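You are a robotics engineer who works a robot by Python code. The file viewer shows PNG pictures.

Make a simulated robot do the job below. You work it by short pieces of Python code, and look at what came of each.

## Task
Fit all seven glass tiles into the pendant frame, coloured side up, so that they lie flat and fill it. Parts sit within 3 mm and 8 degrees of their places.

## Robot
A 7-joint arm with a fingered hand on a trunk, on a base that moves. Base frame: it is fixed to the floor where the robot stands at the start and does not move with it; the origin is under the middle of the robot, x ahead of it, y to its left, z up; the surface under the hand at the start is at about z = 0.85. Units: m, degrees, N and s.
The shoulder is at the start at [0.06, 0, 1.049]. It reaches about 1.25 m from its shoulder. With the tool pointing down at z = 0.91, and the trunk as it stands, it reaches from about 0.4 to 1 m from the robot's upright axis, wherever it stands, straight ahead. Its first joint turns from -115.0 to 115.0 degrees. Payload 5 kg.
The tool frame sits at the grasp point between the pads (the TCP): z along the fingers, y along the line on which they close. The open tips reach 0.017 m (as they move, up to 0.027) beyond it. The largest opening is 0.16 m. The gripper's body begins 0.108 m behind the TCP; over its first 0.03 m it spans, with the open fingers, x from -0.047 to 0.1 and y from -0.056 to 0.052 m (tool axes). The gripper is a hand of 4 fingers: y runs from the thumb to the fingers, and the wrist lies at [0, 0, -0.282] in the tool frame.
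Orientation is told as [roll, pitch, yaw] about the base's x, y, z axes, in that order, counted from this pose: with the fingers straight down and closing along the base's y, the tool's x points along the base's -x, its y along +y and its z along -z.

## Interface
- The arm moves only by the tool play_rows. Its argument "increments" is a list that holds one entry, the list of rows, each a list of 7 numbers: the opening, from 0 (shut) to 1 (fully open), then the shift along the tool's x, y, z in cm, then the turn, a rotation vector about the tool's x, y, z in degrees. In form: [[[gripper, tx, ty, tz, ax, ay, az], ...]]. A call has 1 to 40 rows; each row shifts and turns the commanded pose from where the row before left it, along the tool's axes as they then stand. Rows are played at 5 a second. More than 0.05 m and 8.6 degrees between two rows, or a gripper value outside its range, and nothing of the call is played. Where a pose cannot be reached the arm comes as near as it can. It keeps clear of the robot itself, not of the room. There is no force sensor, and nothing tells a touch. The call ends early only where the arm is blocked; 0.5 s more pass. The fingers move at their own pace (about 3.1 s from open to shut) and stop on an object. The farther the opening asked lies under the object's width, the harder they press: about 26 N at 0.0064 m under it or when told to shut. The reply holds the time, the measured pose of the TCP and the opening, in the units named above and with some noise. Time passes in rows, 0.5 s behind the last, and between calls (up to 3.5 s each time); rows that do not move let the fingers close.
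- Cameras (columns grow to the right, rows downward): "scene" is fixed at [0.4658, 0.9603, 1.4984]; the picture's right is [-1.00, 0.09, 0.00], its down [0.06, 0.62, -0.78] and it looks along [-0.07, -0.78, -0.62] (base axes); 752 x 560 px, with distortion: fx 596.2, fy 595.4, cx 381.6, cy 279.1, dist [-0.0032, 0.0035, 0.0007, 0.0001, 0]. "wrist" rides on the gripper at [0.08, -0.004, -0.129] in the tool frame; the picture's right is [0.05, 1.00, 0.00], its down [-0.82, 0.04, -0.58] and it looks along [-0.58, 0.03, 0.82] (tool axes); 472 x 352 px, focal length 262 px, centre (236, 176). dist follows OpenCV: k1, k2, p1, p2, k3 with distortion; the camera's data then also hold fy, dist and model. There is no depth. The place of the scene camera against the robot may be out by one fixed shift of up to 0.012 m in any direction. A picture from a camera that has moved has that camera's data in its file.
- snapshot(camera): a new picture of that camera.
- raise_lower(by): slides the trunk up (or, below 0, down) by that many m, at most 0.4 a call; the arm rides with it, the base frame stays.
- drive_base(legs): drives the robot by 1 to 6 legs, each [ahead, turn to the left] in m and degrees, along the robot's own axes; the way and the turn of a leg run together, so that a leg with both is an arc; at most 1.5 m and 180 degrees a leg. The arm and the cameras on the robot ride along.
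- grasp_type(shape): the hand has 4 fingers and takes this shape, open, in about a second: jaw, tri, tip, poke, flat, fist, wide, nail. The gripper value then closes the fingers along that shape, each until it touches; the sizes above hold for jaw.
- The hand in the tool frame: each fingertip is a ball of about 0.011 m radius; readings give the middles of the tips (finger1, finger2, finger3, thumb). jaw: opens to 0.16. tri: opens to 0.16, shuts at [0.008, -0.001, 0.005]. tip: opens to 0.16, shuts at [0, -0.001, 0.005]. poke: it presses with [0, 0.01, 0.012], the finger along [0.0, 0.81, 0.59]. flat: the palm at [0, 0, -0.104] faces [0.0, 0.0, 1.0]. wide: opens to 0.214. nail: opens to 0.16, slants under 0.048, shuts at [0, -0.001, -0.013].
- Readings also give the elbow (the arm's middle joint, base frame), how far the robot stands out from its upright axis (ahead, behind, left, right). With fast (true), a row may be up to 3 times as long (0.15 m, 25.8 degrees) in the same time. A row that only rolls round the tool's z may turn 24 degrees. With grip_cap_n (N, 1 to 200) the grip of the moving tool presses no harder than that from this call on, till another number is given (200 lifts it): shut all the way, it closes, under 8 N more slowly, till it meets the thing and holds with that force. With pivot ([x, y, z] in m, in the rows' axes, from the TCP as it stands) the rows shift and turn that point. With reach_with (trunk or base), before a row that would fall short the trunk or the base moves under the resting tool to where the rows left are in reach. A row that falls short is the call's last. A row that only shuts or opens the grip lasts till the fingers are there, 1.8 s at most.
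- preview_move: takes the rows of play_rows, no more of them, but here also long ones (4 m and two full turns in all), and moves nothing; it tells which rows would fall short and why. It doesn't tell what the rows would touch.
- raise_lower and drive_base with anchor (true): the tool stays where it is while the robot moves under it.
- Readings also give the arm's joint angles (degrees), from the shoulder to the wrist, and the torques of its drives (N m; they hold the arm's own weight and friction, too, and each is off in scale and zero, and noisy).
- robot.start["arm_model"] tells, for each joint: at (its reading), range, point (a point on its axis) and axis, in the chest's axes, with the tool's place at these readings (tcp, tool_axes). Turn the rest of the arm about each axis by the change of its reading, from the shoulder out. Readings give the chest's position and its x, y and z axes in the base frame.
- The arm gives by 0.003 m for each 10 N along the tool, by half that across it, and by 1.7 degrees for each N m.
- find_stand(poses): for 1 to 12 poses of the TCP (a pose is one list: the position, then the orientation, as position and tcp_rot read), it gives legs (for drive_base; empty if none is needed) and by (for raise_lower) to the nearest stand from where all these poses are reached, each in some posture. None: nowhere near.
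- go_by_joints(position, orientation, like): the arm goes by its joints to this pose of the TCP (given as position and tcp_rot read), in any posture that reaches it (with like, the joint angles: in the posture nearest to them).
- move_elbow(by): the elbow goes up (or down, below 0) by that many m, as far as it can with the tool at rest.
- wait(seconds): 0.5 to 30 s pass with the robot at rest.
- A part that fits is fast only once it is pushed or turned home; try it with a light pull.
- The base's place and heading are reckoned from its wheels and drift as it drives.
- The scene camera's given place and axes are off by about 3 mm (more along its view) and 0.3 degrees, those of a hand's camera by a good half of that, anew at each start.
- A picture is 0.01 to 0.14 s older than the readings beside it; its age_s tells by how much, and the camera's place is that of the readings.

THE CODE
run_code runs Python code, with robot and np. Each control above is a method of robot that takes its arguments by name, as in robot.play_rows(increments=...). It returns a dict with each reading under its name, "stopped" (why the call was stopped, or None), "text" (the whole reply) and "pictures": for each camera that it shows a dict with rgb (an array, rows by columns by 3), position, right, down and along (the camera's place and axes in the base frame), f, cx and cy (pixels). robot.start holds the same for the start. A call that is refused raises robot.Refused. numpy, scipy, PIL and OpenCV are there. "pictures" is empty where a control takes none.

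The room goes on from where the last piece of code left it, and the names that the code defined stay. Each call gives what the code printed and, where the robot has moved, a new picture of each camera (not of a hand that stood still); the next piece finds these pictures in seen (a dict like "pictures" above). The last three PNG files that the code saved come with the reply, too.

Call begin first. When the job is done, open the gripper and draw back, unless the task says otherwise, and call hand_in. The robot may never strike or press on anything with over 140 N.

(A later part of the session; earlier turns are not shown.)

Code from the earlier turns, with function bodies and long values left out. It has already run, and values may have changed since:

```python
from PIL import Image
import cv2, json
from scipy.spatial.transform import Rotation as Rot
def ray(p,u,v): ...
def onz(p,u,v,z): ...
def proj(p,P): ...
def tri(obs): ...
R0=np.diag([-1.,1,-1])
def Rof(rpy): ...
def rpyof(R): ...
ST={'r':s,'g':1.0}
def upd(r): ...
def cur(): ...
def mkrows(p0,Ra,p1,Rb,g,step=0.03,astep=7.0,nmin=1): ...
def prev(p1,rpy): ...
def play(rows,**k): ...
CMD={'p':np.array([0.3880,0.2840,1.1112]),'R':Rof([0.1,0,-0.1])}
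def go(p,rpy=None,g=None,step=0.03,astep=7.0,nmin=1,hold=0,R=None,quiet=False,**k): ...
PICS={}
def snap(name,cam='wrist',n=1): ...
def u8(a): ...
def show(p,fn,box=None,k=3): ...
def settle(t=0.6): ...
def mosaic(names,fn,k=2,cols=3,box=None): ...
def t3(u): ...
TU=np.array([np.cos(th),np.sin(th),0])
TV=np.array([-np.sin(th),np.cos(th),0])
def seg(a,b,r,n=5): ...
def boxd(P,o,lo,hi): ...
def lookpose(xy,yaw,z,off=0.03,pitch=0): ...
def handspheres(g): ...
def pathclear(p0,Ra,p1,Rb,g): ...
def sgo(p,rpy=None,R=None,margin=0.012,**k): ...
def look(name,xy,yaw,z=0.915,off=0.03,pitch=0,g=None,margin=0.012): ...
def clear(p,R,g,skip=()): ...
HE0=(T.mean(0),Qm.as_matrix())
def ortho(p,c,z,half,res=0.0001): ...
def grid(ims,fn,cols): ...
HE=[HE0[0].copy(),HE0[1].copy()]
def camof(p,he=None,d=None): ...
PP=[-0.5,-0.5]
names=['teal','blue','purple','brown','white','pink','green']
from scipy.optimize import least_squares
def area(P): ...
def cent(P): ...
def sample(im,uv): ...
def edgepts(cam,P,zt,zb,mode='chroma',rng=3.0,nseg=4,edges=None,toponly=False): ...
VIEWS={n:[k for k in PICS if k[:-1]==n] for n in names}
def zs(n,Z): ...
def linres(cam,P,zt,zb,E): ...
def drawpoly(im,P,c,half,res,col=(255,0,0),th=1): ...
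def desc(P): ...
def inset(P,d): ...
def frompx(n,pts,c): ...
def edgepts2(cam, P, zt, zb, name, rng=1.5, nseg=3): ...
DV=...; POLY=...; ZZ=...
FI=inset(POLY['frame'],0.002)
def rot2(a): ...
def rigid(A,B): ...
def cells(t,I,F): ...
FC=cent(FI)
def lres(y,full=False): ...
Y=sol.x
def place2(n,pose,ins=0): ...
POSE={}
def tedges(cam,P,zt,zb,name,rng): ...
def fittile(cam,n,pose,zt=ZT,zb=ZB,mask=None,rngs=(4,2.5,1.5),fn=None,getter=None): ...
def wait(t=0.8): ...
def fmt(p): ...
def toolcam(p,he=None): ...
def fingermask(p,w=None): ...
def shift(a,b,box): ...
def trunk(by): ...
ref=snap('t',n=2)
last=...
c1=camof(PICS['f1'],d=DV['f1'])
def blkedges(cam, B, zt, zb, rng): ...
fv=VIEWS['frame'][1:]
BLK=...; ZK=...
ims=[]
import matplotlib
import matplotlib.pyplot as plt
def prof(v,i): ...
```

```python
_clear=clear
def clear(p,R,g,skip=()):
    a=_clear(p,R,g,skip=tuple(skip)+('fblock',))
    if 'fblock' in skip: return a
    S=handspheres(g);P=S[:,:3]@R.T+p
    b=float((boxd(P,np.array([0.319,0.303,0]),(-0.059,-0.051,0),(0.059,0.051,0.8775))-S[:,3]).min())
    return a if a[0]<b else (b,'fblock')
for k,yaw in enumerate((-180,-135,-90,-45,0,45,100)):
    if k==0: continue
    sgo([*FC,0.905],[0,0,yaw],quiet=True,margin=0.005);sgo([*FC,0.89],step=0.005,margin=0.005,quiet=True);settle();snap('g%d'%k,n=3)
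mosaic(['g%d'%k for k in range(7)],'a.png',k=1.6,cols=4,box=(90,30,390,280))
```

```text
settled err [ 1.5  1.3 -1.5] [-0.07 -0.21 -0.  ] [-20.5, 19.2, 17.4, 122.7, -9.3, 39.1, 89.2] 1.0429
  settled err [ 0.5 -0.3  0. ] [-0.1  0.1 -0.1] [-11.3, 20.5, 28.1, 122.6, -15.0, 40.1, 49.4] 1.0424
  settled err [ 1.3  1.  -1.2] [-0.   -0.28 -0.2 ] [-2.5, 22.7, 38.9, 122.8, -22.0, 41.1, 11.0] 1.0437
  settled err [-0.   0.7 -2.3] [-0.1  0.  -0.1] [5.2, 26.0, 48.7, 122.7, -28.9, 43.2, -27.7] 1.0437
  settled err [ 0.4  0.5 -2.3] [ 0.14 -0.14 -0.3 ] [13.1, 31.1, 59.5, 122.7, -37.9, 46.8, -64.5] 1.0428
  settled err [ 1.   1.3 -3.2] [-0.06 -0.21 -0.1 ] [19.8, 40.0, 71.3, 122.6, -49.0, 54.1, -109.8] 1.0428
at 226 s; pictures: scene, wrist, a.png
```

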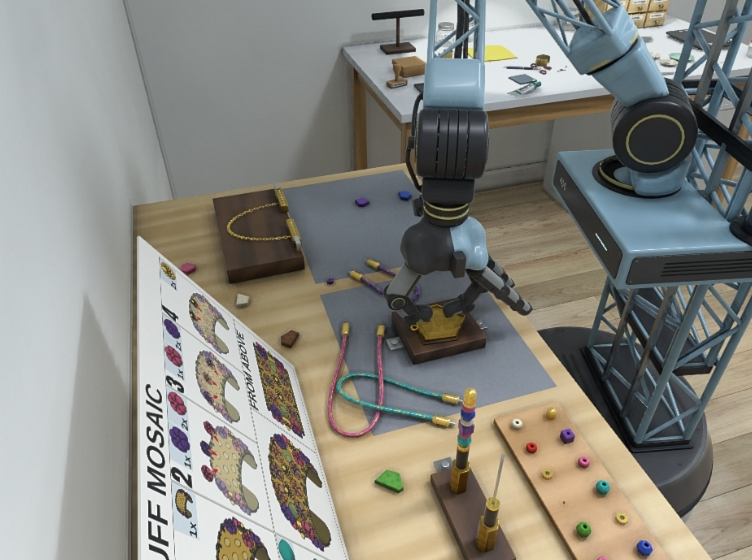

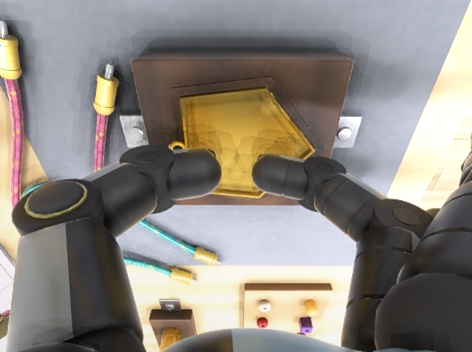

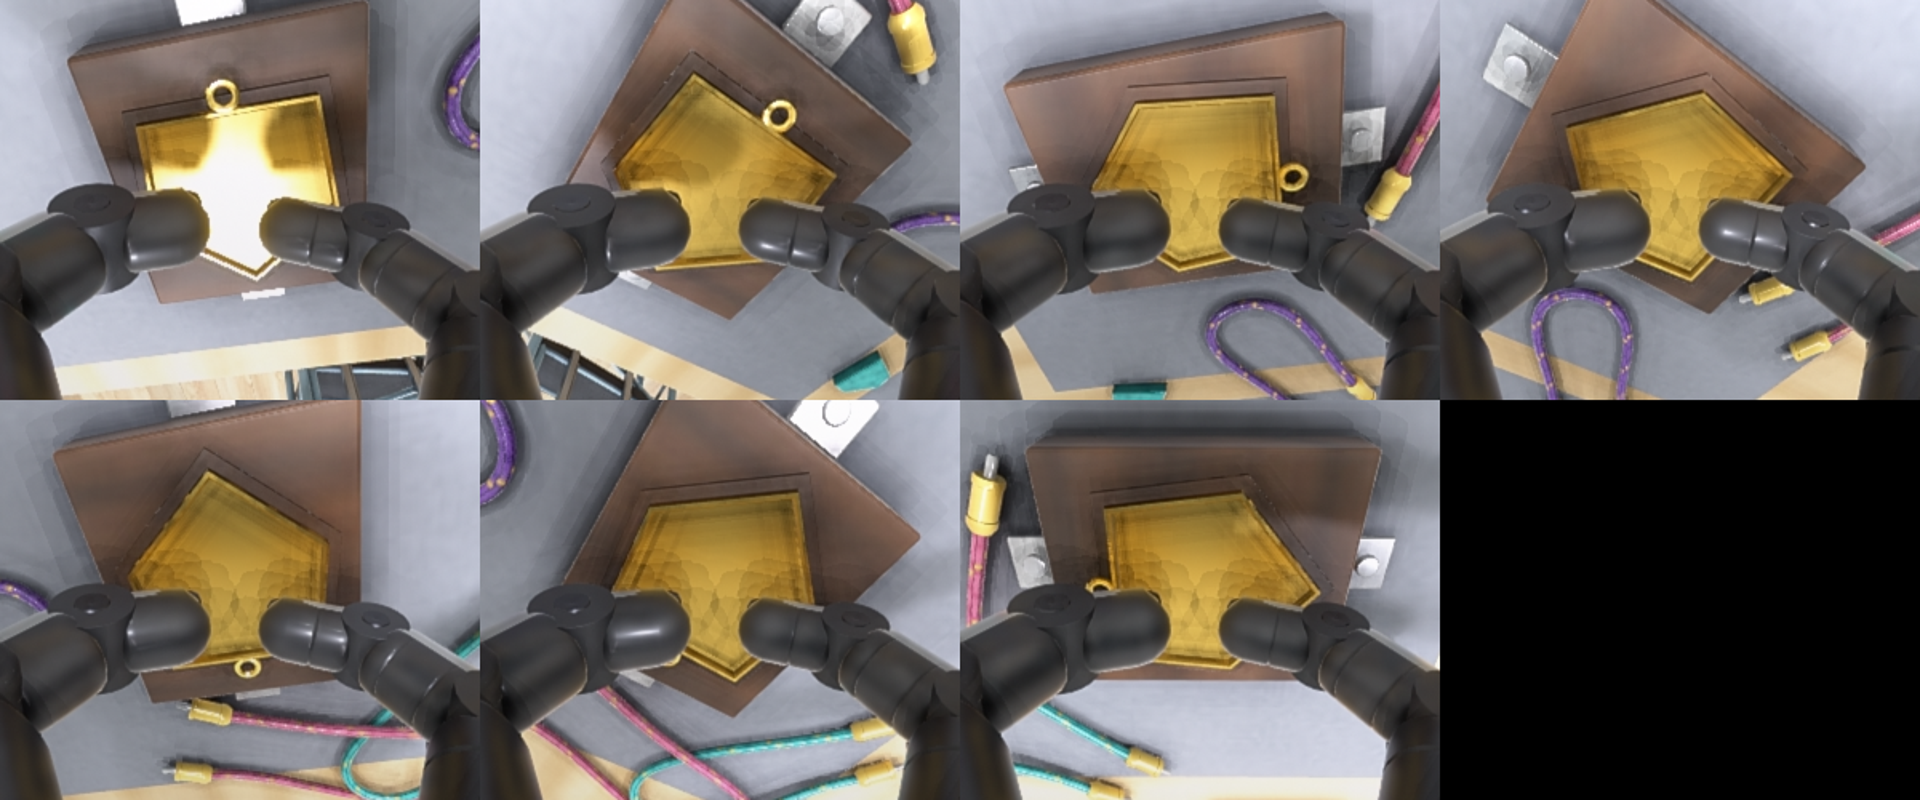

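```python
def toolpose(p):
    # blend of the TCP reading and the camera's own reading
    pm,Rm=p['meas'];Rc=Rot.from_matrix(np.stack([p['right'],p['down'],p['along']],1)).as_matrix();R2=Rc@HE0[1].T
    R=Rot.from_matrix([Rm,R2]).mean().as_matrix();p2=p['position']-R@HE0[0]
    return (pm+p2)/2,R
def camof(p,he=None,d=None):
    he=he or HE
    if 'tp' not in p: p['tp']=toolpose(p)
    P,R=p['tp']
    if d is not None: P=P+d[:3]; R=Rot.from_rotvec(d[3:]).as_matrix()@R
    Rc=R@he[1]
    return dict(position=P+R@he[0],right=Rc[:,0],down=Rc[:,1],along=Rc[:,2],f=p['f'],cx=p['cx']+PP[0],cy=p['cy']+PP[1],rgb=p['rgb'],P=P,R=R)
def keep(E,mask,k=9):
    E=np.array(E)
    if mask is None or len(E)==0: return E
    md=cv2.dilate(mask,np.ones((k,k),np.uint8));return E[md[np.clip(np.round(E[:,3]).astype(int),0,351),np.clip(np.round(E[:,2]).astype(int),0,471)]==0]
def vmask(p):
    if p['read']['width']<0.055: return fingermask(p)
    m=np.zeros((352,472),np.uint8);m[125:,:110]=1;m[140:,360:]=1;return m
def frameobs(cam,mask,rng):
    E1=keep(edgepts(cam,POLY['frame'],ZZ['ft'],ZZ['fb'],lambda pr:pr[:,1]-0.8*pr[:,2],rng,12),mask)
    E2=np.array(edgepts(cam,BLK,ZK[0],0.85,lambda pr:-(pr[:,2]-0.5*pr[:,0]),rng,16));E2=keep(E2[E2[:,1]==0],mask)
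    return E1,E2
fv=['f%d'%i for i in range(1,7)]+['g%d'%i for i in range(7)]
FD={v:np.zeros(6) for v in fv};HEb=[HE[0].copy(),HE[1].copy()];FOLD=POLY['frame'].copy();ZK=np.array([0.8712,0.85])
xx=np.r_[np.zeros(6),POLY['frame'].ravel()*1e3,BLK.ravel()*1e3,ZZ['ft']*1e3,ZZ['fb']*1e3,ZK[0]*1e3,np.zeros(6*len(fv))]
for rng in (5,3,2,1.5):
    OB={v:frameobs(camof(PICS[v],d=FD[v]),vmask(PICS[v]),rng) for v in fv}
    def f(x):
        he=[HEb[0]+x[:3]*1e-3,Rot.from_rotvec(x[3:6]*1e-3).as_matrix()@HEb[1]];F=x[6:16].reshape(5,2)*1e-3;B=x[16:24].reshape(4,2)*1e-3;r=[]
        for i,v in enumerate(fv):
            d=x[27+6*i:33+6*i];cam=camof(PICS[v],he,d*1e-3)
            r+=[linres(cam,F,x[24]*1e-3,x[25]*1e-3,OB[v][0])/0.25,linres(cam,B,x[26]*1e-3,0,OB[v][1])/0.25,d[:3]/0.6,d[3:]/1.5]
        return np.concatenate(r+[x[:3]/0.6,x[3:6]/2])
    so=least_squares(f,xx,loss='soft_l1',max_nfev=12);xx=so.x
    HE[:]=[HEb[0]+xx[:3]*1e-3,Rot.from_rotvec(xx[3:6]*1e-3).as_matrix()@HEb[1]];POLY['frame']=xx[6:16].reshape(5,2)*1e-3;BLK=xx[16:24].reshape(4,2)*1e-3
    ZZ['ft'],ZZ['fb'],ZK[0]=xx[24:27]*1e-3;FD={v:xx[27+6*i:33+6*i]*1e-3 for i,v in enumerate(fv)}
    print(xx[:6].round(2),xx[24:27].round(2),np.median(np.abs(so.fun))*0.25)
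print(desc(POLY['frame']),desc(BLK),((POLY['frame']-FOLD)*1e3).round(2))
for v in fv: print(v,(FD[v]*1e3).round(1),((camof(PICS[v],d=FD[v])['P']-PICS[v]['cmd'][0])*1e3).round(1),len(OB[v][0]),len(OB[v][1]))
```

```text
[-0.24 -0.24 -0.86  0.01  0.25 -0.06] [877.66 876.7  870.42] 0.08763545711675025
[ 0.03 -0.28 -0.22  0.27  1.43 -0.89] [875.76 874.92 868.4 ] 0.088723496956844
[ 0.04 -0.28 -0.21  0.19  1.27 -0.72] [875.8  874.94 868.44] 0.08855652494461408
[ 0.05 -0.27 -0.21  0.23  1.16 -0.72] [875.82 874.95 868.45] 0.08870559625619295
(array([49.8, 49.9, 47.3, 64.9, 47.3]), array([124. ,  99. , 123.9,  96.5,  96.7]), array([-117.8,  -36.8,   19.4,  102.8, -173.8])) (array([116.4, 100.3, 117.2, 100.8]), array([90. , 90.4, 89.8, 89.7]), array([  12.9,  102.5, -167.3,  -77. ])) [[-0.13  0.27]
 [-0.19  0.08]
 [-0.04 -0.13]
 [ 0.2   0.03]
 [ 0.09  0.24]]
f1 [ 0.5 -0.1 -0.3  1.5 -0.5 -1.1] [-0.3 -0.2 -1.3] 60 64
f2 [-0.   0.5 -0.4 -0.4  0.4  1.3] [ 0.5  1.  -0.2] 60 47
f3 [ 0.2  0.1  0.1  0.1 -1.  -0.2] [ 0.3  0.5 -1.3] 60 43
f4 [-0.1  0.8  0.4 -0.8  1.3 -0.4] [-0.   0.9 -1. ] 60 48
f5 [-0.6 -0.8  0.3  1.7 -1.   0.6] [ 0.2 -0.1 -0.9] 60 48
f6 [-0.2  0.2 -0.5 -1.3  0.3  0.7] [-0.3  0.3 -1.3] 60 48
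g0 [ 0.2  0.2  0.6 -0.2  0.  -0.3] [ 0.9  2.5 -0.3] 36 33
g1 [-0.9 -0.5  0.3  0.7  0.2  0.5] [ 0.6  1.2 -1.4] 34 29
g2 [ 0.1 -0.1 -0.3 -0.1 -0.2 -0.7] [ 0.5  0.5 -1.3] 35 29
g3 [-0.6 -0.2  0.  -0.2  0.5  0.3] [ 0.3  1.4 -1.1] 39 26
g4 [ 0.4  0.4  0.1 -1.2  0.9  0.2] [ 0.3  1.4 -2.6] 34 33
g5 [-0.1 -0.3 -0.  -1.7  0.  -0.1] [ 1.4  0.3 -3.2] 37 28
g6 [ 0.8 -0.1 -0.2 -0.5  1.8 -0.4] [ 1.6  1.4 -3.2] 37 28
at 226 s; pictures: none, as the robot has not moved
```

```python
FI=inset(POLY['frame'],0.002);FC=cent(FI)
Aff=np.linalg.lstsq(np.c_[inset(FOLD,0.002),np.ones(5)],FI,rcond=None)[0]
CELL=cells(Y[:6],np.c_[Y[6:18].reshape(6,2)*1e-3,np.ones(6)]@Aff,FI)
SH={n:inset(CELL[n],0.0006)-cent(CELL[n]) for n in names};GOAL={n:cent(CELL[n]) for n in names}
def locate(p,mask=None,extra=None,rngs=(4,2,1.5)):
    mask=vmask(p) if mask is None else mask
    d=np.zeros(6)
    for rng in rngs:
        E1,E2=frameobs(camof(p,d=d*1e-3),mask,rng)
        def f(x):
            cam=camof(p,d=x*1e-3)
            return np.r_[linres(cam,POLY['frame'],ZZ['ft'],ZZ['fb'],E1)/0.25,linres(cam,BLK,ZK[0],0,E2)/0.25,x[:3]/0.8,x[3:]/1.5]
        so=least_squares(f,d,loss='soft_l1');d=so.x
    cam=camof(p,d=d*1e-3);cam['med']=np.median(np.abs(so.fun))*0.25;cam['d']=d;cam['E']=(E1,E2);p['cam']=cam
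    return cam
def where(t=0.6,n=2,tag=''):
    wait(t);p=snap('t',n=n);c=locate(p)
    er=np.degrees(Rot.from_matrix(c['R']@CMD['R'].T).as_rotvec())
    print(tag,'true-cmd',((c['P']-CMD['p'])*1e3).round(2),er.round(2),'true',((c['P']-np.r_[FC,0.8758])*1e3).round(2),round(c['med'],2));return c
sgo([*FC,0.905],margin=0.005,quiet=True);sgo([*FC,0.905],[0,0,10],margin=0.005,quiet=True);sgo([*FC,0.905],[0,0,-80],margin=0.005,quiet=True)
for dx in (0,0,0,0.0003,0.0006,0.0009):
    go([FC[0]+dx,FC[1],0.902],quiet=True);go([FC[0]+dx,FC[1],0.890],step=0.004,quiet=True);where(tag='dx%.1f'%(dx*1e3))
for i in range(3): where(t=1.0,tag='wait')
for i in range(6): go(CMD['p']+[0,0.0003,0],quiet=True);where(tag='+y.3')
for i in range(6): go(CMD['p']+[-0.0003,0,0],quiet=True);where(tag='-x.3')
```

```text
dx0.0 true-cmd [ 1.32  0.45 -3.81] [-0.26  0.14  0.  ] true [ 1.32  0.45 10.39] 0.08
dx0.0 true-cmd [ 2.    0.97 -2.91] [-0.22  0.12  0.05] true [ 2.    0.97 11.29] 0.08
dx0.0 true-cmd [ 1.04  0.86 -3.28] [-0.25  0.15  0.  ] true [ 1.04  0.86 10.92] 0.07
dx0.3 true-cmd [ 2.    0.68 -2.47] [-0.23  0.12  0.04] true [ 2.3   0.68 11.73] 0.06
dx0.6 true-cmd [ 1.44  1.27 -2.6 ] [-0.21  0.12  0.03] true [ 2.04  1.27 11.6 ] 0.08
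dx0.9 true-cmd [ 0.79  1.05 -3.7 ] [-0.22  0.19  0.  ] true [ 1.69  1.05 10.5 ] 0.09
wait true-cmd [ 0.8   1.07 -3.7 ] [-0.22  0.16  0.  ] true [ 1.7   1.07 10.5 ] 0.08
wait true-cmd [ 0.8   1.07 -3.7 ] [-0.22  0.16 -0.01] true [ 1.7   1.07 10.5 ] 0.08
wait true-cmd [ 0.79  1.07 -3.7 ] [-0.22  0.16 -0.01] true [ 1.69  1.07 10.5 ] 0.08
+y.3 true-cmd [ 0.8   0.77 -3.7 ] [-0.21  0.17 -0.01] true [ 1.7   1.07 10.5 ] 0.09
+y.3 true-cmd [ 0.81  0.47 -3.69] [-0.21  0.17  0.01] true [ 1.71  1.07 10.51] 0.08
+y.3 true-cmd [ 0.81  0.17 -3.71] [-0.22  0.17 -0.  ] true [ 1.71  1.07 10.49] 0.09
+y.3 true-cmd [ 0.79  0.   -2.75] [-0.23  0.12 -0.  ] true [ 1.69  1.2  11.45] 0.07
+y.3 true-cmd [ 1.05  0.88 -3.02] [-0.24  0.11  0.  ] true [ 1.95  2.38 11.18] 0.08
+y.3 true-cmd [ 1.04  0.57 -3.  ] [-0.24  0.1   0.  ] true [ 1.94  2.37 11.2 ] 0.09
-x.3 true-cmd [ 0.46  1.06 -2.32] [-0.26  0.12 -0.01] true [ 1.06  2.86 11.88] 0.07
-x.3 true-cmd [ 0.84  1.04 -2.33] [-0.26  0.13  0.01] true [ 1.14  2.84 11.87] 0.09
-x.3 true-cmd [ 1.14  1.04 -2.34] [-0.26  0.13  0.01] true [ 1.14  2.84 11.86] 0.08
-x.3 true-cmd [ 1.46  1.22 -3.51] [-0.23  0.14  0.01] true [ 1.16  3.02 10.69] 0.08
-x.3 true-cmd [ 0.78  1.47 -2.64] [-0.19  0.1   0.01] true [ 0.18  3.27 11.56] 0.1
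-x.3 true-cmd [ 1.1   1.47 -2.66] [-0.2   0.1   0.01] true [ 0.2   3.27 11.54] 0.1
at 262 s; pictures: scene, wrist
```

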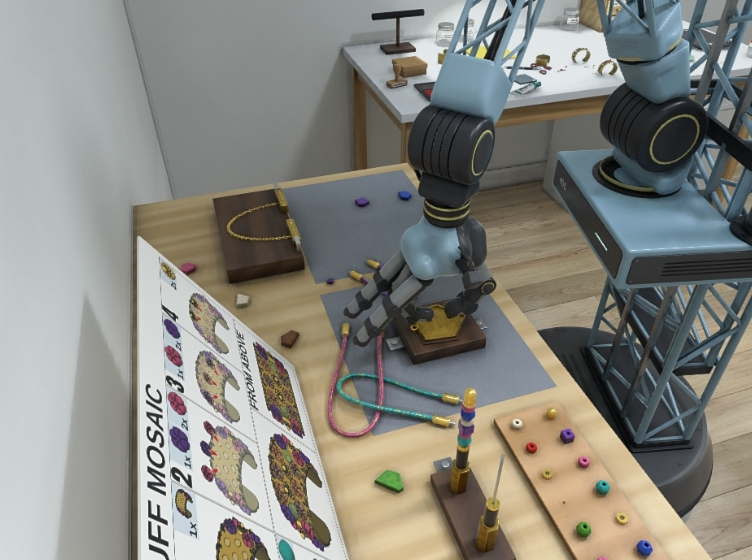

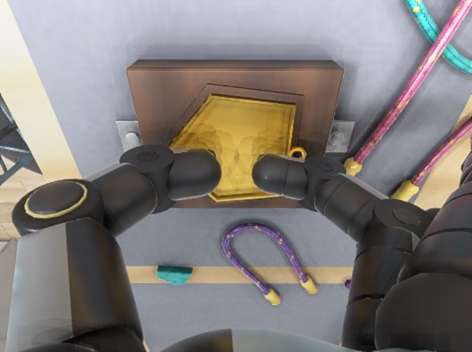

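```python
for by in (0.005,-0.005,0.003,-0.003,-0.003,0.008,-0.008,0.002,0.002,0.01,-0.01):
    r=trunk(by);where(tag='by %.0f'%(by*1e3));print('     ',ST['r']['joint angles'],ST['r']['chest position'][2],ST['r']['trunk travel left (down, up)'])
```

```text
by 5 true-cmd [ 1.23  0.81 -2.84] [-0.28  0.08 -0.  ] true [ 0.33  2.61 16.36] 0.06
      [-9.1, 21.4, 31.1, 122.4, -17.1, 40.6, 41.6] 1.0465 [-0.403, 0.587]
by -5 true-cmd [ 1.27  1.02 -3.17] [-0.19  0.11  0.04] true [ 0.37  2.82 11.03] 0.09
      [-9.2, 21.5, 31.0, 122.4, -17.2, 40.4, 41.6] 1.0415 [-0.398, 0.592]
by 3 true-cmd [ 1.37  1.18 -3.23] [-0.23  0.13  0.01] true [ 0.47  2.98 13.97] 0.06
      [-9.1, 21.2, 31.1, 122.3, -17.0, 40.8, 41.4] 1.0415 [-0.401, 0.589]
by -3 true-cmd [ 0.93  1.5  -2.99] [-0.22  0.17 -0.02] true [ 0.03  3.3  11.21] 0.09
      [-9.3, 21.5, 31.0, 122.4, -17.2, 40.5, 41.7] 1.0415 [-0.398, 0.592]
by -3 true-cmd [ 0.96  1.73 -2.68] [-0.22  0.08  0.  ] true [0.06 3.53 8.52] 0.08
      [-9.1, 21.4, 31.2, 122.4, -17.2, 40.6, 41.7] 1.0395 [-0.395, 0.595]
by 8 true-cmd [ 1.06  1.41 -3.19] [-0.19  0.07  0.  ] true [ 0.16  3.21 16.01] 0.08
      [-9.1, 21.4, 31.1, 122.4, -17.2, 40.5, 41.7] 1.0475 [-0.403, 0.587]
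by -8 true-cmd [ 0.94  1.63 -2.88] [-0.26  0.08  0.03] true [0.04 3.43 8.32] 0.06
      [-9.2, 21.6, 31.1, 122.5, -17.4, 40.3, 41.9] 1.0427 [-0.395, 0.595]
by 2 true-cmd [ 0.93  0.76 -3.06] [-0.21  0.13  0.01] true [ 0.03  2.56 10.14] 0.09
      [-9.1, 21.4, 31.1, 122.5, -17.2, 40.5, 41.6] 1.0427 [-0.397, 0.593]
by 2 true-cmd [ 1.14  1.14 -2.79] [-0.22  0.13  0.03] true [ 0.24  2.94 12.41] 0.07
      [-9.0, 21.2, 31.2, 122.3, -17.0, 40.8, 41.5] 1.0427 [-0.399, 0.591]
by 10 true-cmd [ 1.25  1.43 -2.37] [-0.27  0.1   0.  ] true [ 0.35  3.23 22.83] 0.07
      [-9.1, 21.2, 31.2, 122.3, -17.0, 40.8, 41.5] 1.0506 [-0.409, 0.581]
by -10 true-cmd [ 1.18  1.66 -2.79] [-0.24  0.15 -0.01] true [ 0.28  3.46 12.41] 0.09
      [-9.3, 21.6, 31.0, 122.4, -17.4, 40.3, 41.8] 1.0451 [-0.399, 0.591]
at 276 s; pictures: scene, wrist
```

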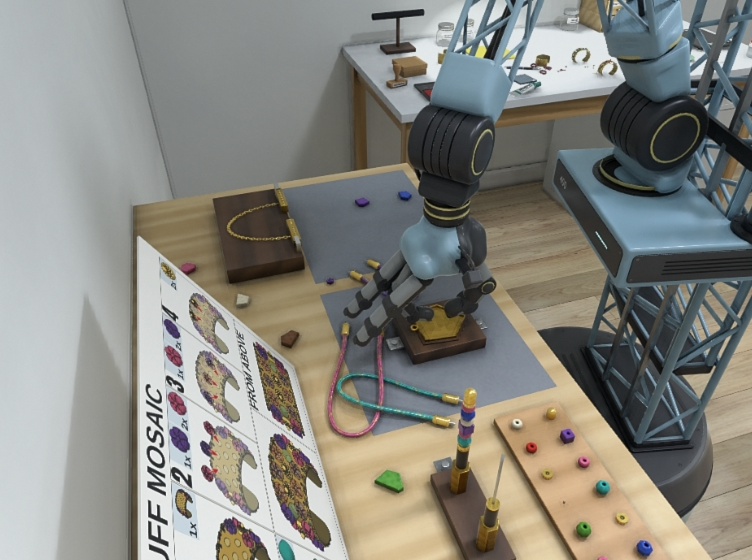

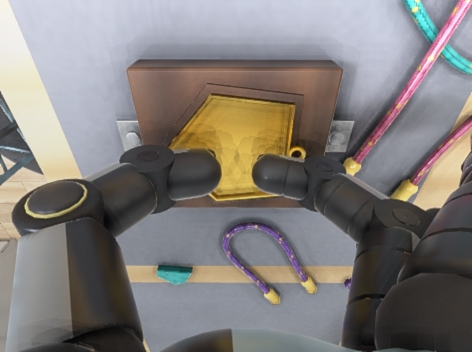

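```python
def rebase(c):
    # make the book-kept command agree with the located pose
    CMD['p']=c['P'].copy()
CMD['p']=CMD['p']+np.array([0.0011,0.0012,-0.0028])
go([FC[0],FC[1],0.880],g=0.03,hold=5);where()
for z in np.arange(0.875,0.8685,-0.001):
    go([FC[0],FC[1],z],quiet=True);c=where(tag='%.4f'%z);print('      ',ST['r']['joint torques'][1],ST['r']['position'][2])
go([FC[0],FC[1],0.89],step=0.005)
```

```text
at [0.3198 0.3015 0.8791] [-0.1, -0.3, -80.0] err mm [-0.3 -1.5 -0.9] deg [-0.31  0.05 -0.  ] w 0.0047
 true-cmd [-0.38  0.07 -0.67] [-0.21  0.13  0.01] true [-0.38  0.07  3.53] 0.11
0.8750 true-cmd [-0.36  0.31 -0.89] [-0.22  0.15 -0.  ] true [-0.36  0.31 -1.69] 0.14
       -32.05 0.8749
0.8740 true-cmd [-0.34  0.33  0.13] [-0.22  0.14 -0.01] true [-0.34  0.33 -1.67] 0.14
       -31.47 0.8749
0.8730 true-cmd [-0.29  0.51 -0.03] [-0.23  0.1   0.  ] true [-0.29  0.51 -2.83] 0.14
       -31.98 0.8737
0.8720 true-cmd [-0.39 -0.35 -0.2 ] [-0.19  0.09 -0.01] true [-0.39 -0.35 -4.  ] 0.16
       -31.48 0.872
0.8710 true-cmd [-0.4  -0.33  0.8 ] [-0.18  0.09 -0.02] true [-0.4  -0.33 -4.  ] 0.16
       -31.57 0.8721
0.8700 true-cmd [-0.3  -0.22  1.37] [-0.24  0.04 -0.03] true [-0.3  -0.22 -4.43] 0.15
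       -30.81 0.8716
0.8690 true-cmd [-0.29 -0.21  2.42] [-0.22  0.05 -0.04] true [-0.29 -0.21 -4.38] 0.13
       -29.92 0.8717
at [0.3204 0.3027 0.8913] [0.0, -0.3, -80.0] err mm [ 0.3 -0.3  1.3] deg [-0.3  -0.05  0.  ] w 0.0037
at 287 s; pictures: scene, wrist
```

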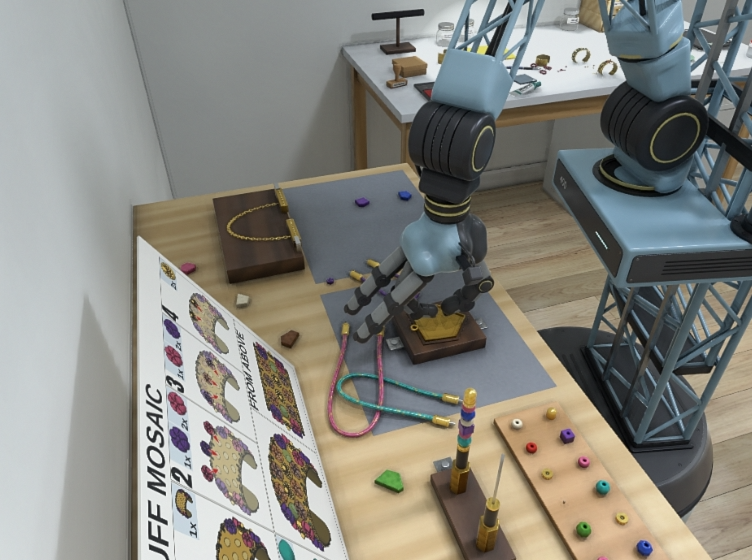

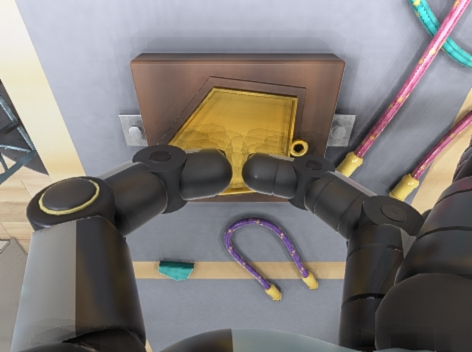

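```python
ZTAB=0.8488;TH=0.006;ZFL=0.8716;ZRIM=ZZ['ft']
def handmask(p):
    m=fingermask(p)
    m[140:,:160]=1;m[150:,300:]=1;m[320:]=1
    return cv2.dilate(m,np.ones((11,11),np.uint8))
def hp(p):
    im=np.log(p['rgb']+20).astype(np.float32)
    return cv2.GaussianBlur(im,(0,0),0.9)-cv2.GaussianBlur(im,(0,0),4)
def planepts(cam,uv,z):
    d=cam['along']+((uv[:,0]-cam['cx'])/cam['f'])[:,None]*cam['right']+((uv[:,1]-cam['cy'])/cam['f'])[:,None]*cam['down']
    t=(z-cam['position'][2])/d[:,2];return cam['position']+d*t[:,None],t
def camat(p,P,R):
    Rc=R@HE[1];return dict(position=P+R@HE[0],right=Rc[:,0],down=Rc[:,1],along=Rc[:,2],f=p['f'],cx=p['cx']+PP[0],cy=p['cy']+PP[1],rgb=p['rgb'],P=P,R=R)
def vo(ref,refcam,q,excl=None,dbg=None):
    A=hp(ref);B=hp(q);m=handmask(ref)|handmask(q)
    g=np.sqrt((cv2.Sobel(A,-1,1,0)**2+cv2.Sobel(A,-1,0,1)**2).sum(2));g[m>0]=0;g[:8]=0;g[:,:8]=0;g[:,-8:]=0
    v,u=np.nonzero(g>0);uv=np.c_[u,v].astype(float);X,t=planepts(refcam,uv,ZTAB+0.002)
    ok=(t>0)&(t<0.4)
    for dz in (0,0.012,0.025):
        Xz,_=planepts(refcam,uv,ZTAB+dz)
        ok&=boxd(Xz,np.array([0.651,0.147,0]),(-0.134,-0.27,0),(0,0,1))>0.004
        ok&=boxd(Xz,np.array([0.319,0.303,0]),(-0.059,-0.051,0),(0.059,0.051,1))>0.004
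        ok&=boxd(Xz,np.array([0.3394,0.5685,0]),(-0.025,-0.03,0),(0.025,0.1,1))>0.004
    ok&=boxd(X,np.array([0.535,0.354,0]),(0.004,0,0),(0.3,0.42,1))>0.0
    ok&=((X-[0.754,0.397,0])@TU<0.003)&((X-[0.2974,-0.272,0])@TU>-0.003)&((X-[0.2974,-0.272,0])@TV>-0.003)
    if excl is not None: ok&=np.linalg.norm(X[:,:2]-excl,axis=1)>0.025
    uv,X=uv[ok],X[ok];gg=g[v[ok],u[ok]];k=np.argsort(-gg)[:5000];uv,X=uv[k],X[k]
    P0=refcam['P']+(q['cmd'][0]-ref['cmd'][0]);R0_=q['cmd'][1]@ref['cmd'][1].T@refcam['R'];x=np.zeros(6)
    for bl in (2.0,0):
        A1=cv2.GaussianBlur(A,(0,0),bl) if bl else A;B1=cv2.GaussianBlur(B,(0,0),bl) if bl else B;a=sample(A1,uv)
        def f(x):
            c=camat(q,P0+x[:3]*1e-3,Rot.from_rotvec(x[3:]*1e-3).as_matrix()@R0_)
            return np.r_[((sample(B1,proj(c,X))-a)/0.015).ravel()/4,x[:3]/1.5,x[3:]/1.5]
        so=least_squares(f,x,loss='cauchy',f_scale=0.5,diff_step=None,x_scale=1.0,jac=lambda x:np.stack([(f(x+e)-f(x-e))/0.1 for e in np.eye(6)*0.05],1),max_nfev=25);x=so.x
    if dbg:
        im=u8(ref['rgb']).copy();im[uv[:,1].astype(int),uv[:,0].astype(int)]=(255,0,0);Image.fromarray(im).resize((944,704)).save(dbg)
    c=camat(q,P0+x[:3]*1e-3,Rot.from_rotvec(x[3:]*1e-3).as_matrix()@R0_);c['x']=x;return c
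n='purple';yaw=-62.0
sgo([*FC,0.93],margin=0.005);sgo([0.38,0.1,0.96],[0,0,yaw],g=0.19);sgo([*POSE[n][:2],0.93])
sgo([*POSE[n][:2],ZTAB+0.012],step=0.01,margin=0.008);settle()
p=snap('t',n=3);ps,info=fittile(camof(p),n,POSE[n],ZTAB+TH-0.0003,ZTAB,mask=fingermask(p),fn='a.png');print(fmt(ps),info)
tgt=ps[:2]-(camof(p)['P']-CMD['p'])[:2]
go([*tgt,ZTAB+0.002],step=0.004);go([*tgt,ZTAB-0.002],step=0.002);wait();ref=snap('ref',n=3)
rc=camof(ref);print('touch reading',rc['P']);rc=camat(ref,np.r_[rc['P'][:2],ZTAB-0.0002],rc['R'])
for z in (0.0,0.002,0.003):
    go([*tgt,ZTAB+z],quiet=True);wait(0.5);q=snap('t',n=3);c=vo(ref,rc,q,dbg='b.png');print(z,'h',round((c['P'][2]-ZTAB)*1e3,2),'read',round((camof(q)['P'][2]-ZTAB)*1e3,2),c['x'].round(2))
```

```text
at [0.3198 0.3013 0.9295] [-0.1, -0.3, -80.0] err mm [-0.3 -1.7 -0.5] deg [-0.31  0.05 -0.  ] w 0.0037
at [0.3789 0.0982 0.9598] [0.0, -0.1, -62.1] err mm [-1.1 -1.8 -0.2] deg [-0.09 -0.05 -0.1 ] w 0.0293
at [ 0.4107 -0.0946  0.9328] [-0.1, 0.0, -62.1] err mm [-0.3 -1.6  2.8] deg [-0.05  0.09 -0.1 ] w 0.0294
at [ 0.4104 -0.0938  0.8614] [-0.3, -0.2, -62.2] err mm [-0.6 -0.8  0.6] deg [-0.32  0.17 -0.2 ] w 0.0294
  settled err [-0.5 -0.9  0.9] [-0.27  0.08 -0.2 ] [25.1, 22.1, 17.4, 123.1, -11.5, 36.3, -27.5] 1.0429
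(410.30, -93.72, -160.5) {'n': 14, 'ins': -0.03, 'med': 0.4}
at [ 0.4113 -0.095   0.8503] [-0.3, -0.2, -62.2] err mm [ 0.3 -1.6 -0.5] deg [-0.32  0.17 -0.2 ] w 0.0294
at [ 0.4114 -0.0937  0.848 ] [-0.1, -0.3, -62.1] err mm [ 0.4 -0.3  1.2] deg [-0.31 -0.05 -0.1 ] w 0.03
touch reading [ 0.41044799 -0.09314214  0.84849199]
0.0 h 0.54 read 0.2 [-0.61 -0.01 -1.26  0.23  0.35  0.24]
0.002 h 2.52 read 3.03 [-0.43 -1.03 -1.28 -1.29  3.15 -1.55]
0.003 h 3.58 read 3.5 [ 0.67 -1.03 -1.22  0.62  1.74 -0.49]
at 300 s; pictures: scene, wrist, a.png, b.png
```

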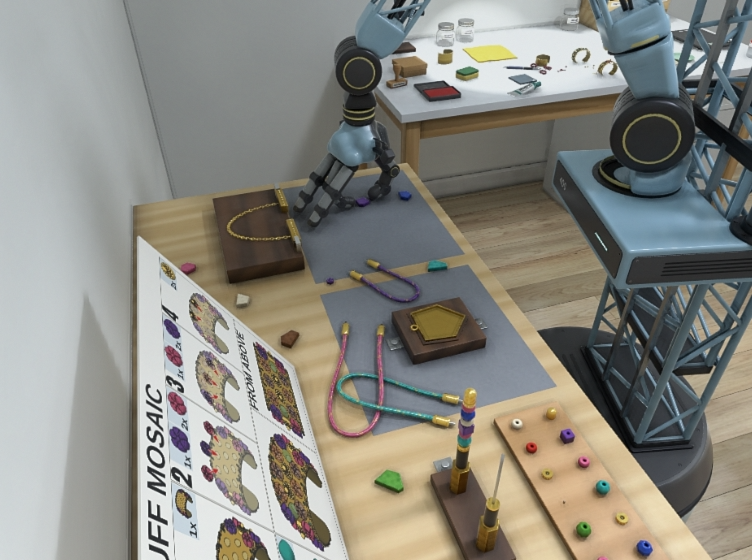

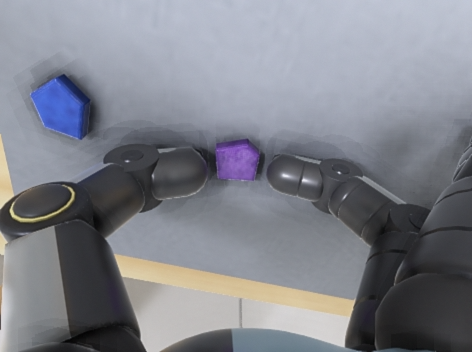

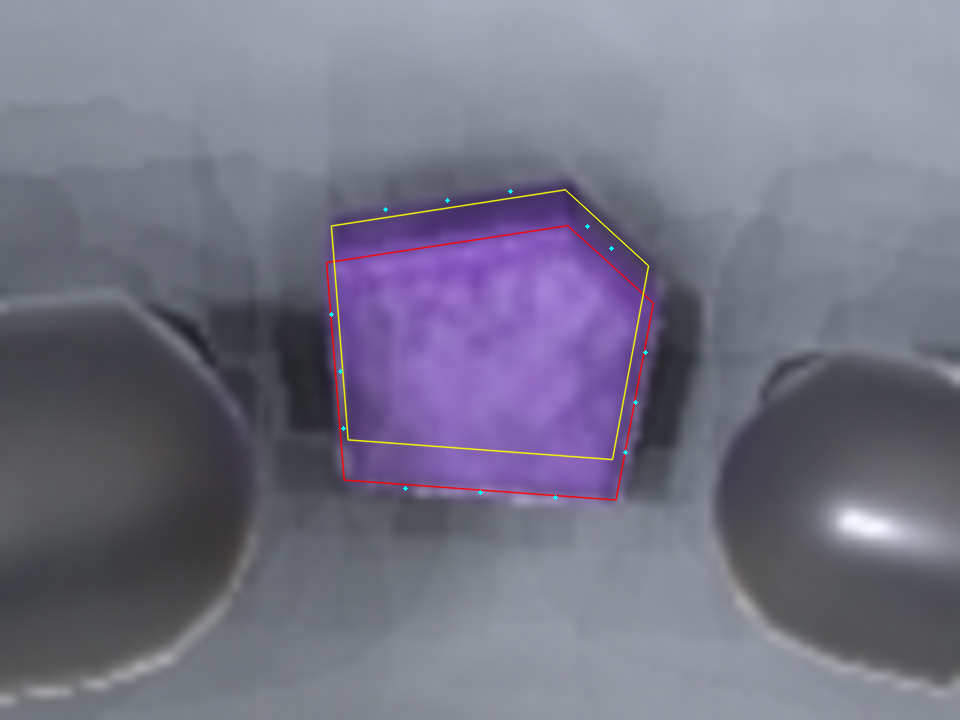

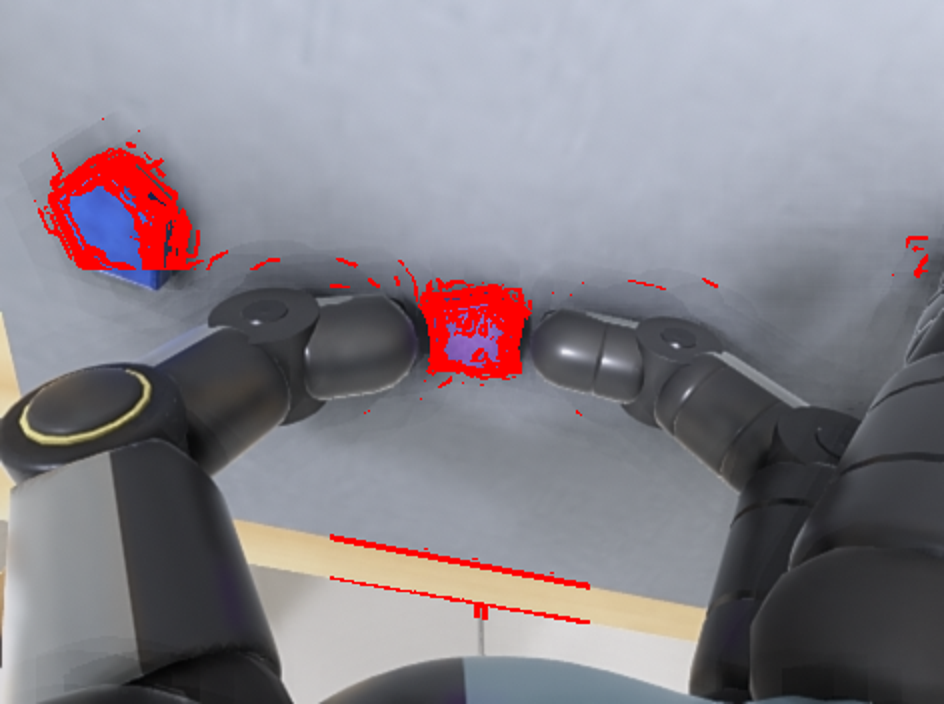

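```python
PICS['pre']=q
r=go(CMD['p'],g=0.045,hold=6,grip_cap_n=5);print(r['fingertips'])
wait();q2=snap('closed',n=3);c2=vo(ref,rc,q2,excl=ps[:2]);print('h',(c2['P'][2]-ZTAB)*1e3,ST['r']['width'],ST['r']['fingertips'])
go(CMD['p']+[0,0,0.012],step=0.003);wait();q3=snap('lifted',n=3);print(ST['r']['width'],ST['r']['fingertips'])
mosaic(['pre','closed','lifted'],'a.png',k=6,cols=1,box=(150,125,330,205))
p=snap('s','scene',n=3);show(p,'b.png',box=(310,160,420,230),k=10)
```

```text
at [ 0.4124 -0.0949  0.8537] [1.1, -0.4, -62.1] err mm [ 1.4 -1.5  1.9] deg [ 0.16 -1.16 -0.1 ] w 0.0156
[[0.029, 0.1104, -0.003], [0.0, 0.017, -0.0119], [-0.0296, 0.1083, -0.0016], [0.0005, -0.022, -0.0141]]
h 5.321355896372837 0.0156 [[0.029, 0.1104, -0.003], [0.0, 0.017, -0.0119], [-0.0299, 0.1067, -0.0013], [0.0005, -0.022, -0.0141]]
at [ 0.4105 -0.0946  0.8641] [0.0, -0.2, -62.2] err mm [-0.5 -1.2  0.3] deg [-0.18 -0.09 -0.2 ] w 0.0156
0.0156 [[0.0307, 0.1091, -0.0023], [0.0, 0.017, -0.0119], [-0.0294, 0.1012, 0.0017], [0.0005, -0.022, -0.0141]]
at 306 s; pictures: scene, wrist, a.png, b.png
```

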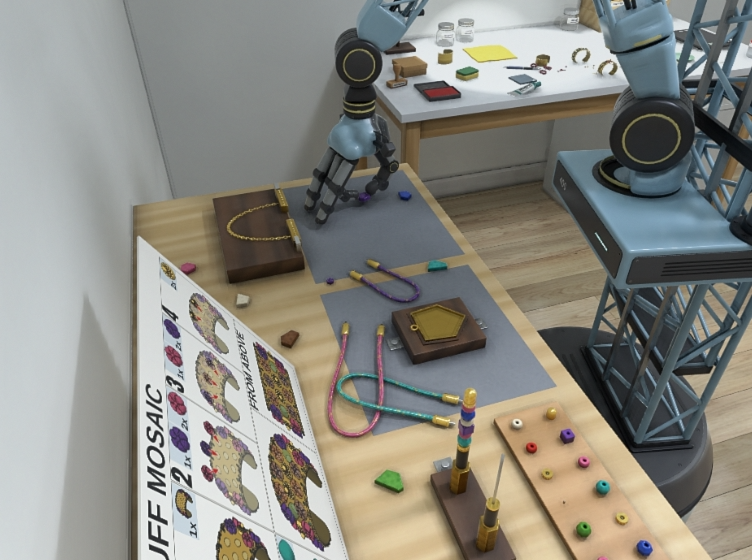

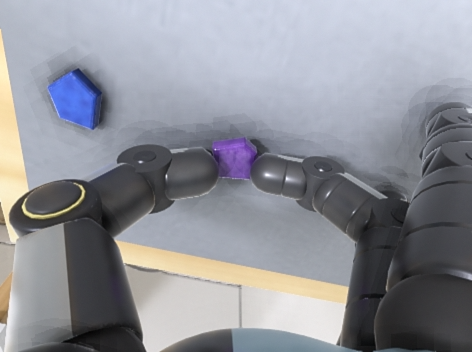

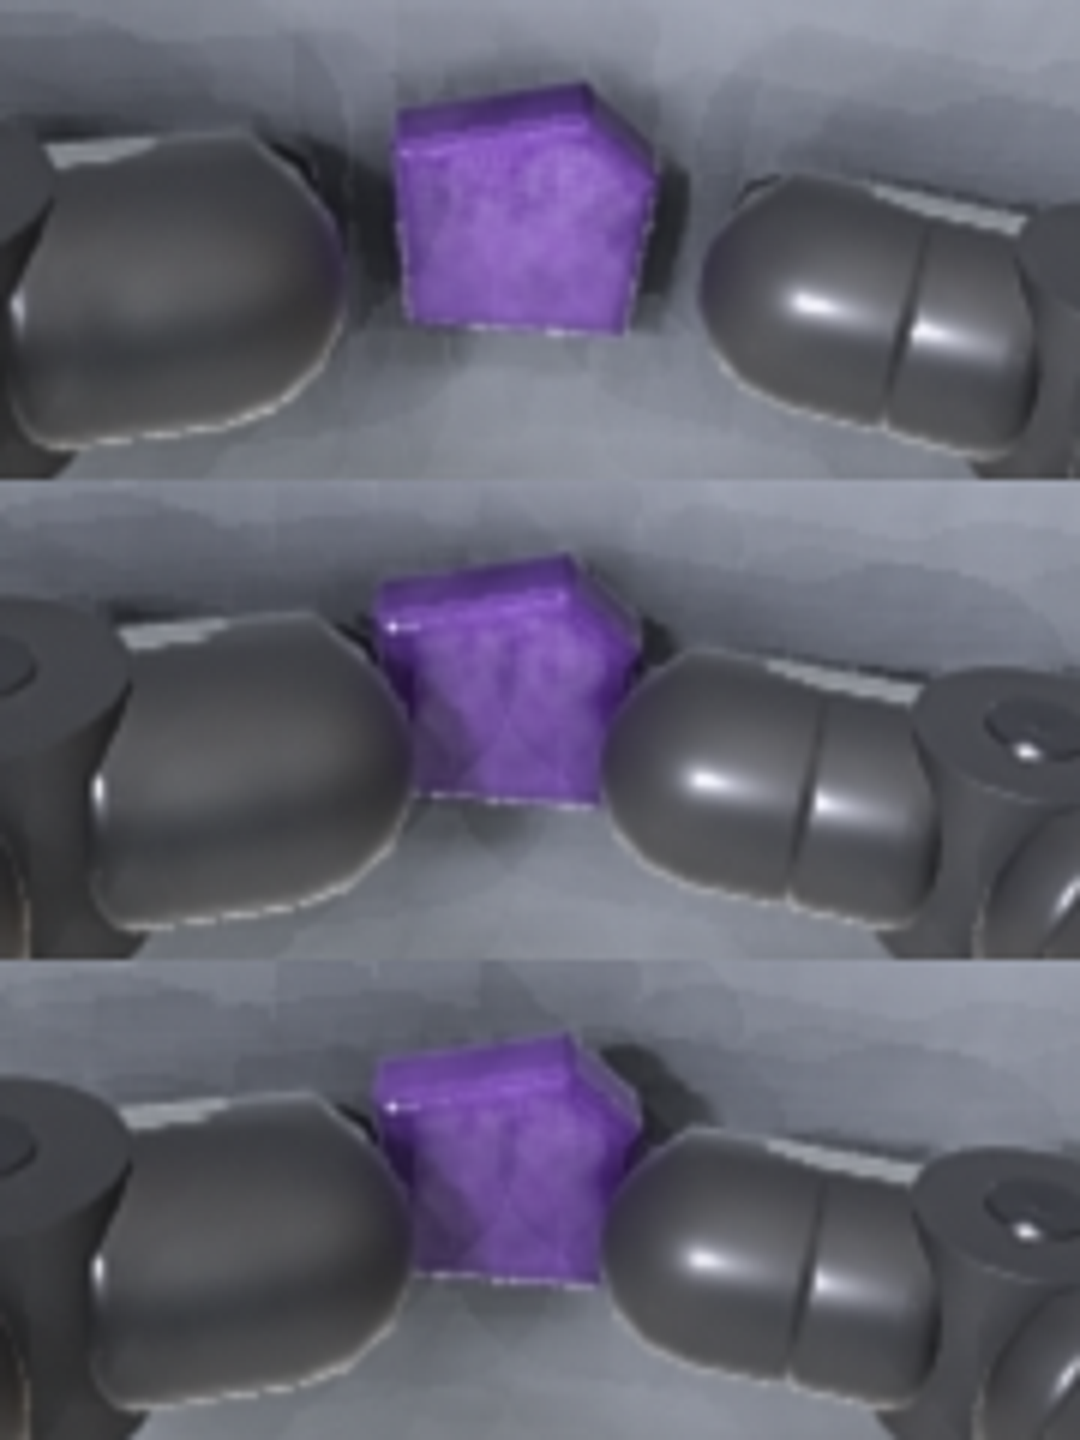

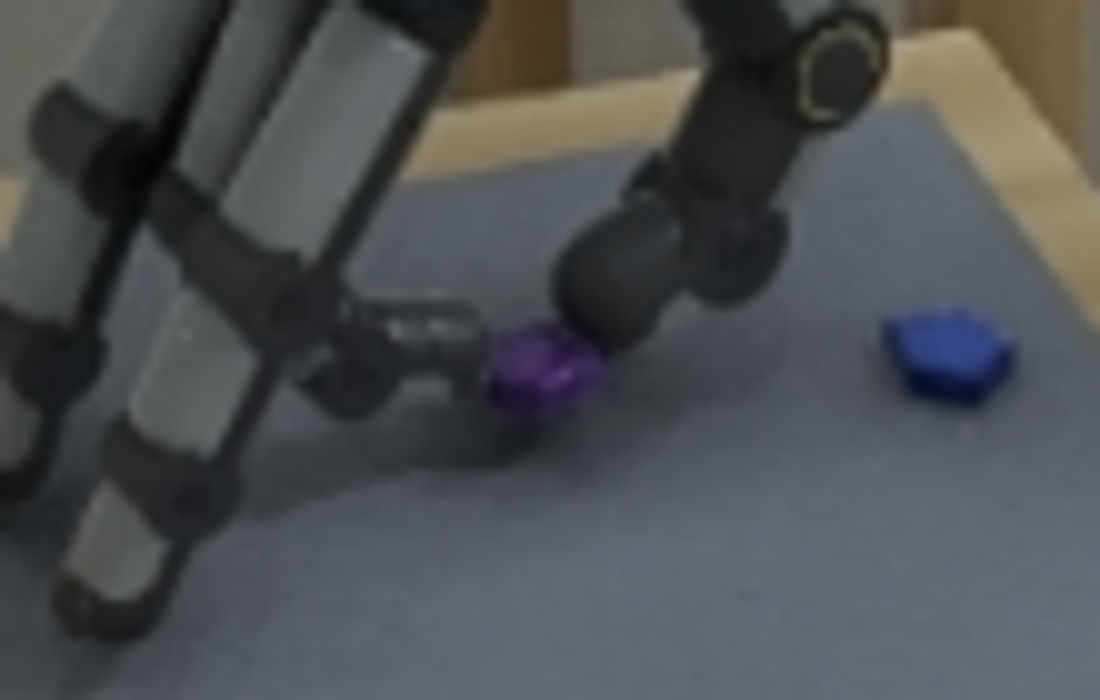

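```python
go(CMD['p']+[0,0,0.02],step=0.005)
for i in range(5):
    r=wait(1.0);print(r['width'],r['fingertips'])
for i in range(3):
    r=go(CMD['p'],hold=4,quiet=True);print(r['width'],r['fingertips'])
q4=snap('held',n=3);print(shift(q3,q4,(218,140,250,182)))
```

```text
at [ 0.4117 -0.0946  0.8851] [0.0, -0.2, -62.2] err mm [ 0.7 -1.2  1.3] deg [-0.18 -0.09 -0.2 ] w 0.0156
0.0156 [[0.0302, 0.1077, -0.0019], [0.0, 0.017, -0.0119], [-0.0294, 0.1012, 0.0017], [0.0005, -0.022, -0.0141]]
0.0156 [[0.0302, 0.1077, -0.0019], [0.0, 0.017, -0.0119], [-0.0294, 0.1012, 0.0017], [0.0005, -0.022, -0.0141]]
0.0156 [[0.0302, 0.1077, -0.0019], [0.0, 0.017, -0.0119], [-0.0294, 0.1012, 0.0017], [0.0005, -0.022, -0.0141]]
0.0156 [[0.0302, 0.1077, -0.0019], [0.0, 0.017, -0.0119], [-0.0294, 0.1012, 0.0017], [0.0005, -0.022, -0.0141]]
0.0156 [[0.0302, 0.1077, -0.0019], [0.0, 0.017, -0.0119], [-0.0294, 0.1012, 0.0017], [0.0005, -0.022, -0.0141]]
0.0156 [[0.0302, 0.1077, -0.0019], [0.0, 0.017, -0.0119], [-0.0294, 0.1012, 0.0017], [0.0005, -0.022, -0.0141]]
0.0156 [[0.0302, 0.1077, -0.0019], [0.0, 0.017, -0.0119], [-0.0294, 0.1012, 0.0017], [0.0005, -0.022, -0.0141]]
0.0156 [[0.0302, 0.1077, -0.0019], [0.0, 0.017, -0.0119], [-0.0294, 0.1012, 0.0017], [0.0005, -0.022, -0.0141]]
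[-0.44159532 -0.41776153]
at 315 s; pictures: scene, wrist
```

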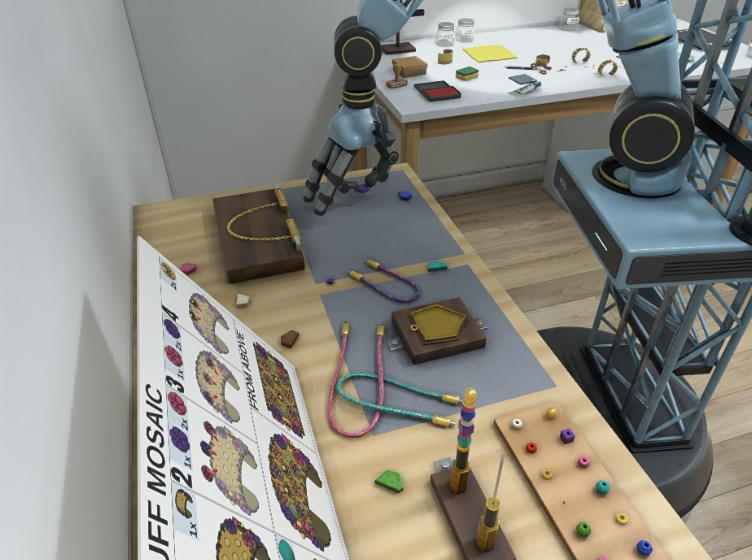

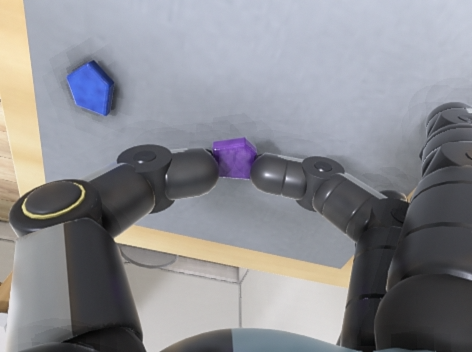

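```python
_hs2=handspheres
CURL={'on':True}
def handspheres(g):
    S=_hs2(g)
    if CURL['on']: S=np.vstack([S]+[seg((x,0.099,0.002),(x,0.045,-0.11),0.012,9) for x in(-0.03,0.03)])
    return S
def handcam(p): return camat(p,np.zeros(3),R0)
def fitheld(p,n,pose0,h,fn=None,th=None):
    th=th or TH
    return fittile(handcam(p),n,pose0,th-0.0003-h,-h,mask=fingermask(p),fn=fn)
go(CMD['p']+[0,0,0.04],step=0.008);wait();q5=snap('held',n=4)
hp0=np.array([0,0,POSE[n][2]-np.radians(yaw)])
ims=[]
for h,th_ in((0.0035,0.006),(0.0035,0.007)):
    HP,info=fitheld(q5,n,hp0,h,fn=True,th=th_);ims.append(info.pop('im')[150:600,200:800]);print(fmt(HP),info)
ims.append(cv2.resize(u8(q5['rgb'][130:186,197:272]),None,fx=8,fy=8,interpolation=cv2.INTER_CUBIC));ims[-1]=cv2.resize(ims[-1],(600,450))
grid(ims,'a.png',3)
# thickness from slanting views
ims=[]
for v,nm in (('green_far','green'),('f0','brown'),('blue0','purple'),('g2','teal')):
    cam=camof(PICS[v]);c=proj(cam,[*POSE[nm][:2],0.853])[0];d=np.array([*POSE[nm][:2],0.853])-cam['position']
    x0,y0=int(c[0])-22,int(c[1])-18;ims.append(cv2.resize(u8(cam['rgb'][y0:y0+36,x0:x0+44]),None,fx=10,fy=10,interpolation=cv2.INTER_CUBIC))
    print(v,'px per mm of height',np.linalg.norm(proj(cam,[*POSE[nm][:2],0.854])[0]-c).round(3))
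grid(ims,'b.png',4)
```

```text
at [ 0.4092 -0.0936  0.9248] [0.0, -0.2, -62.2] err mm [-1.8 -0.2  1. ] deg [-0.18 -0.09 -0.2 ] w 0.0156
(-1.43, -1.99, -99.4) {'n': 8, 'ins': -0.23, 'med': 0.06}
(-1.75, -1.93, -98.9) {'n': 7, 'ins': 0.04, 'med': 0.06}
green_far px per mm of height 0.57
f0 px per mm of height 0.657
blue0 px per mm of height 0.682
g2 px per mm of height 0.85
at 318 s; pictures: scene, wrist, a.png, b.png
```

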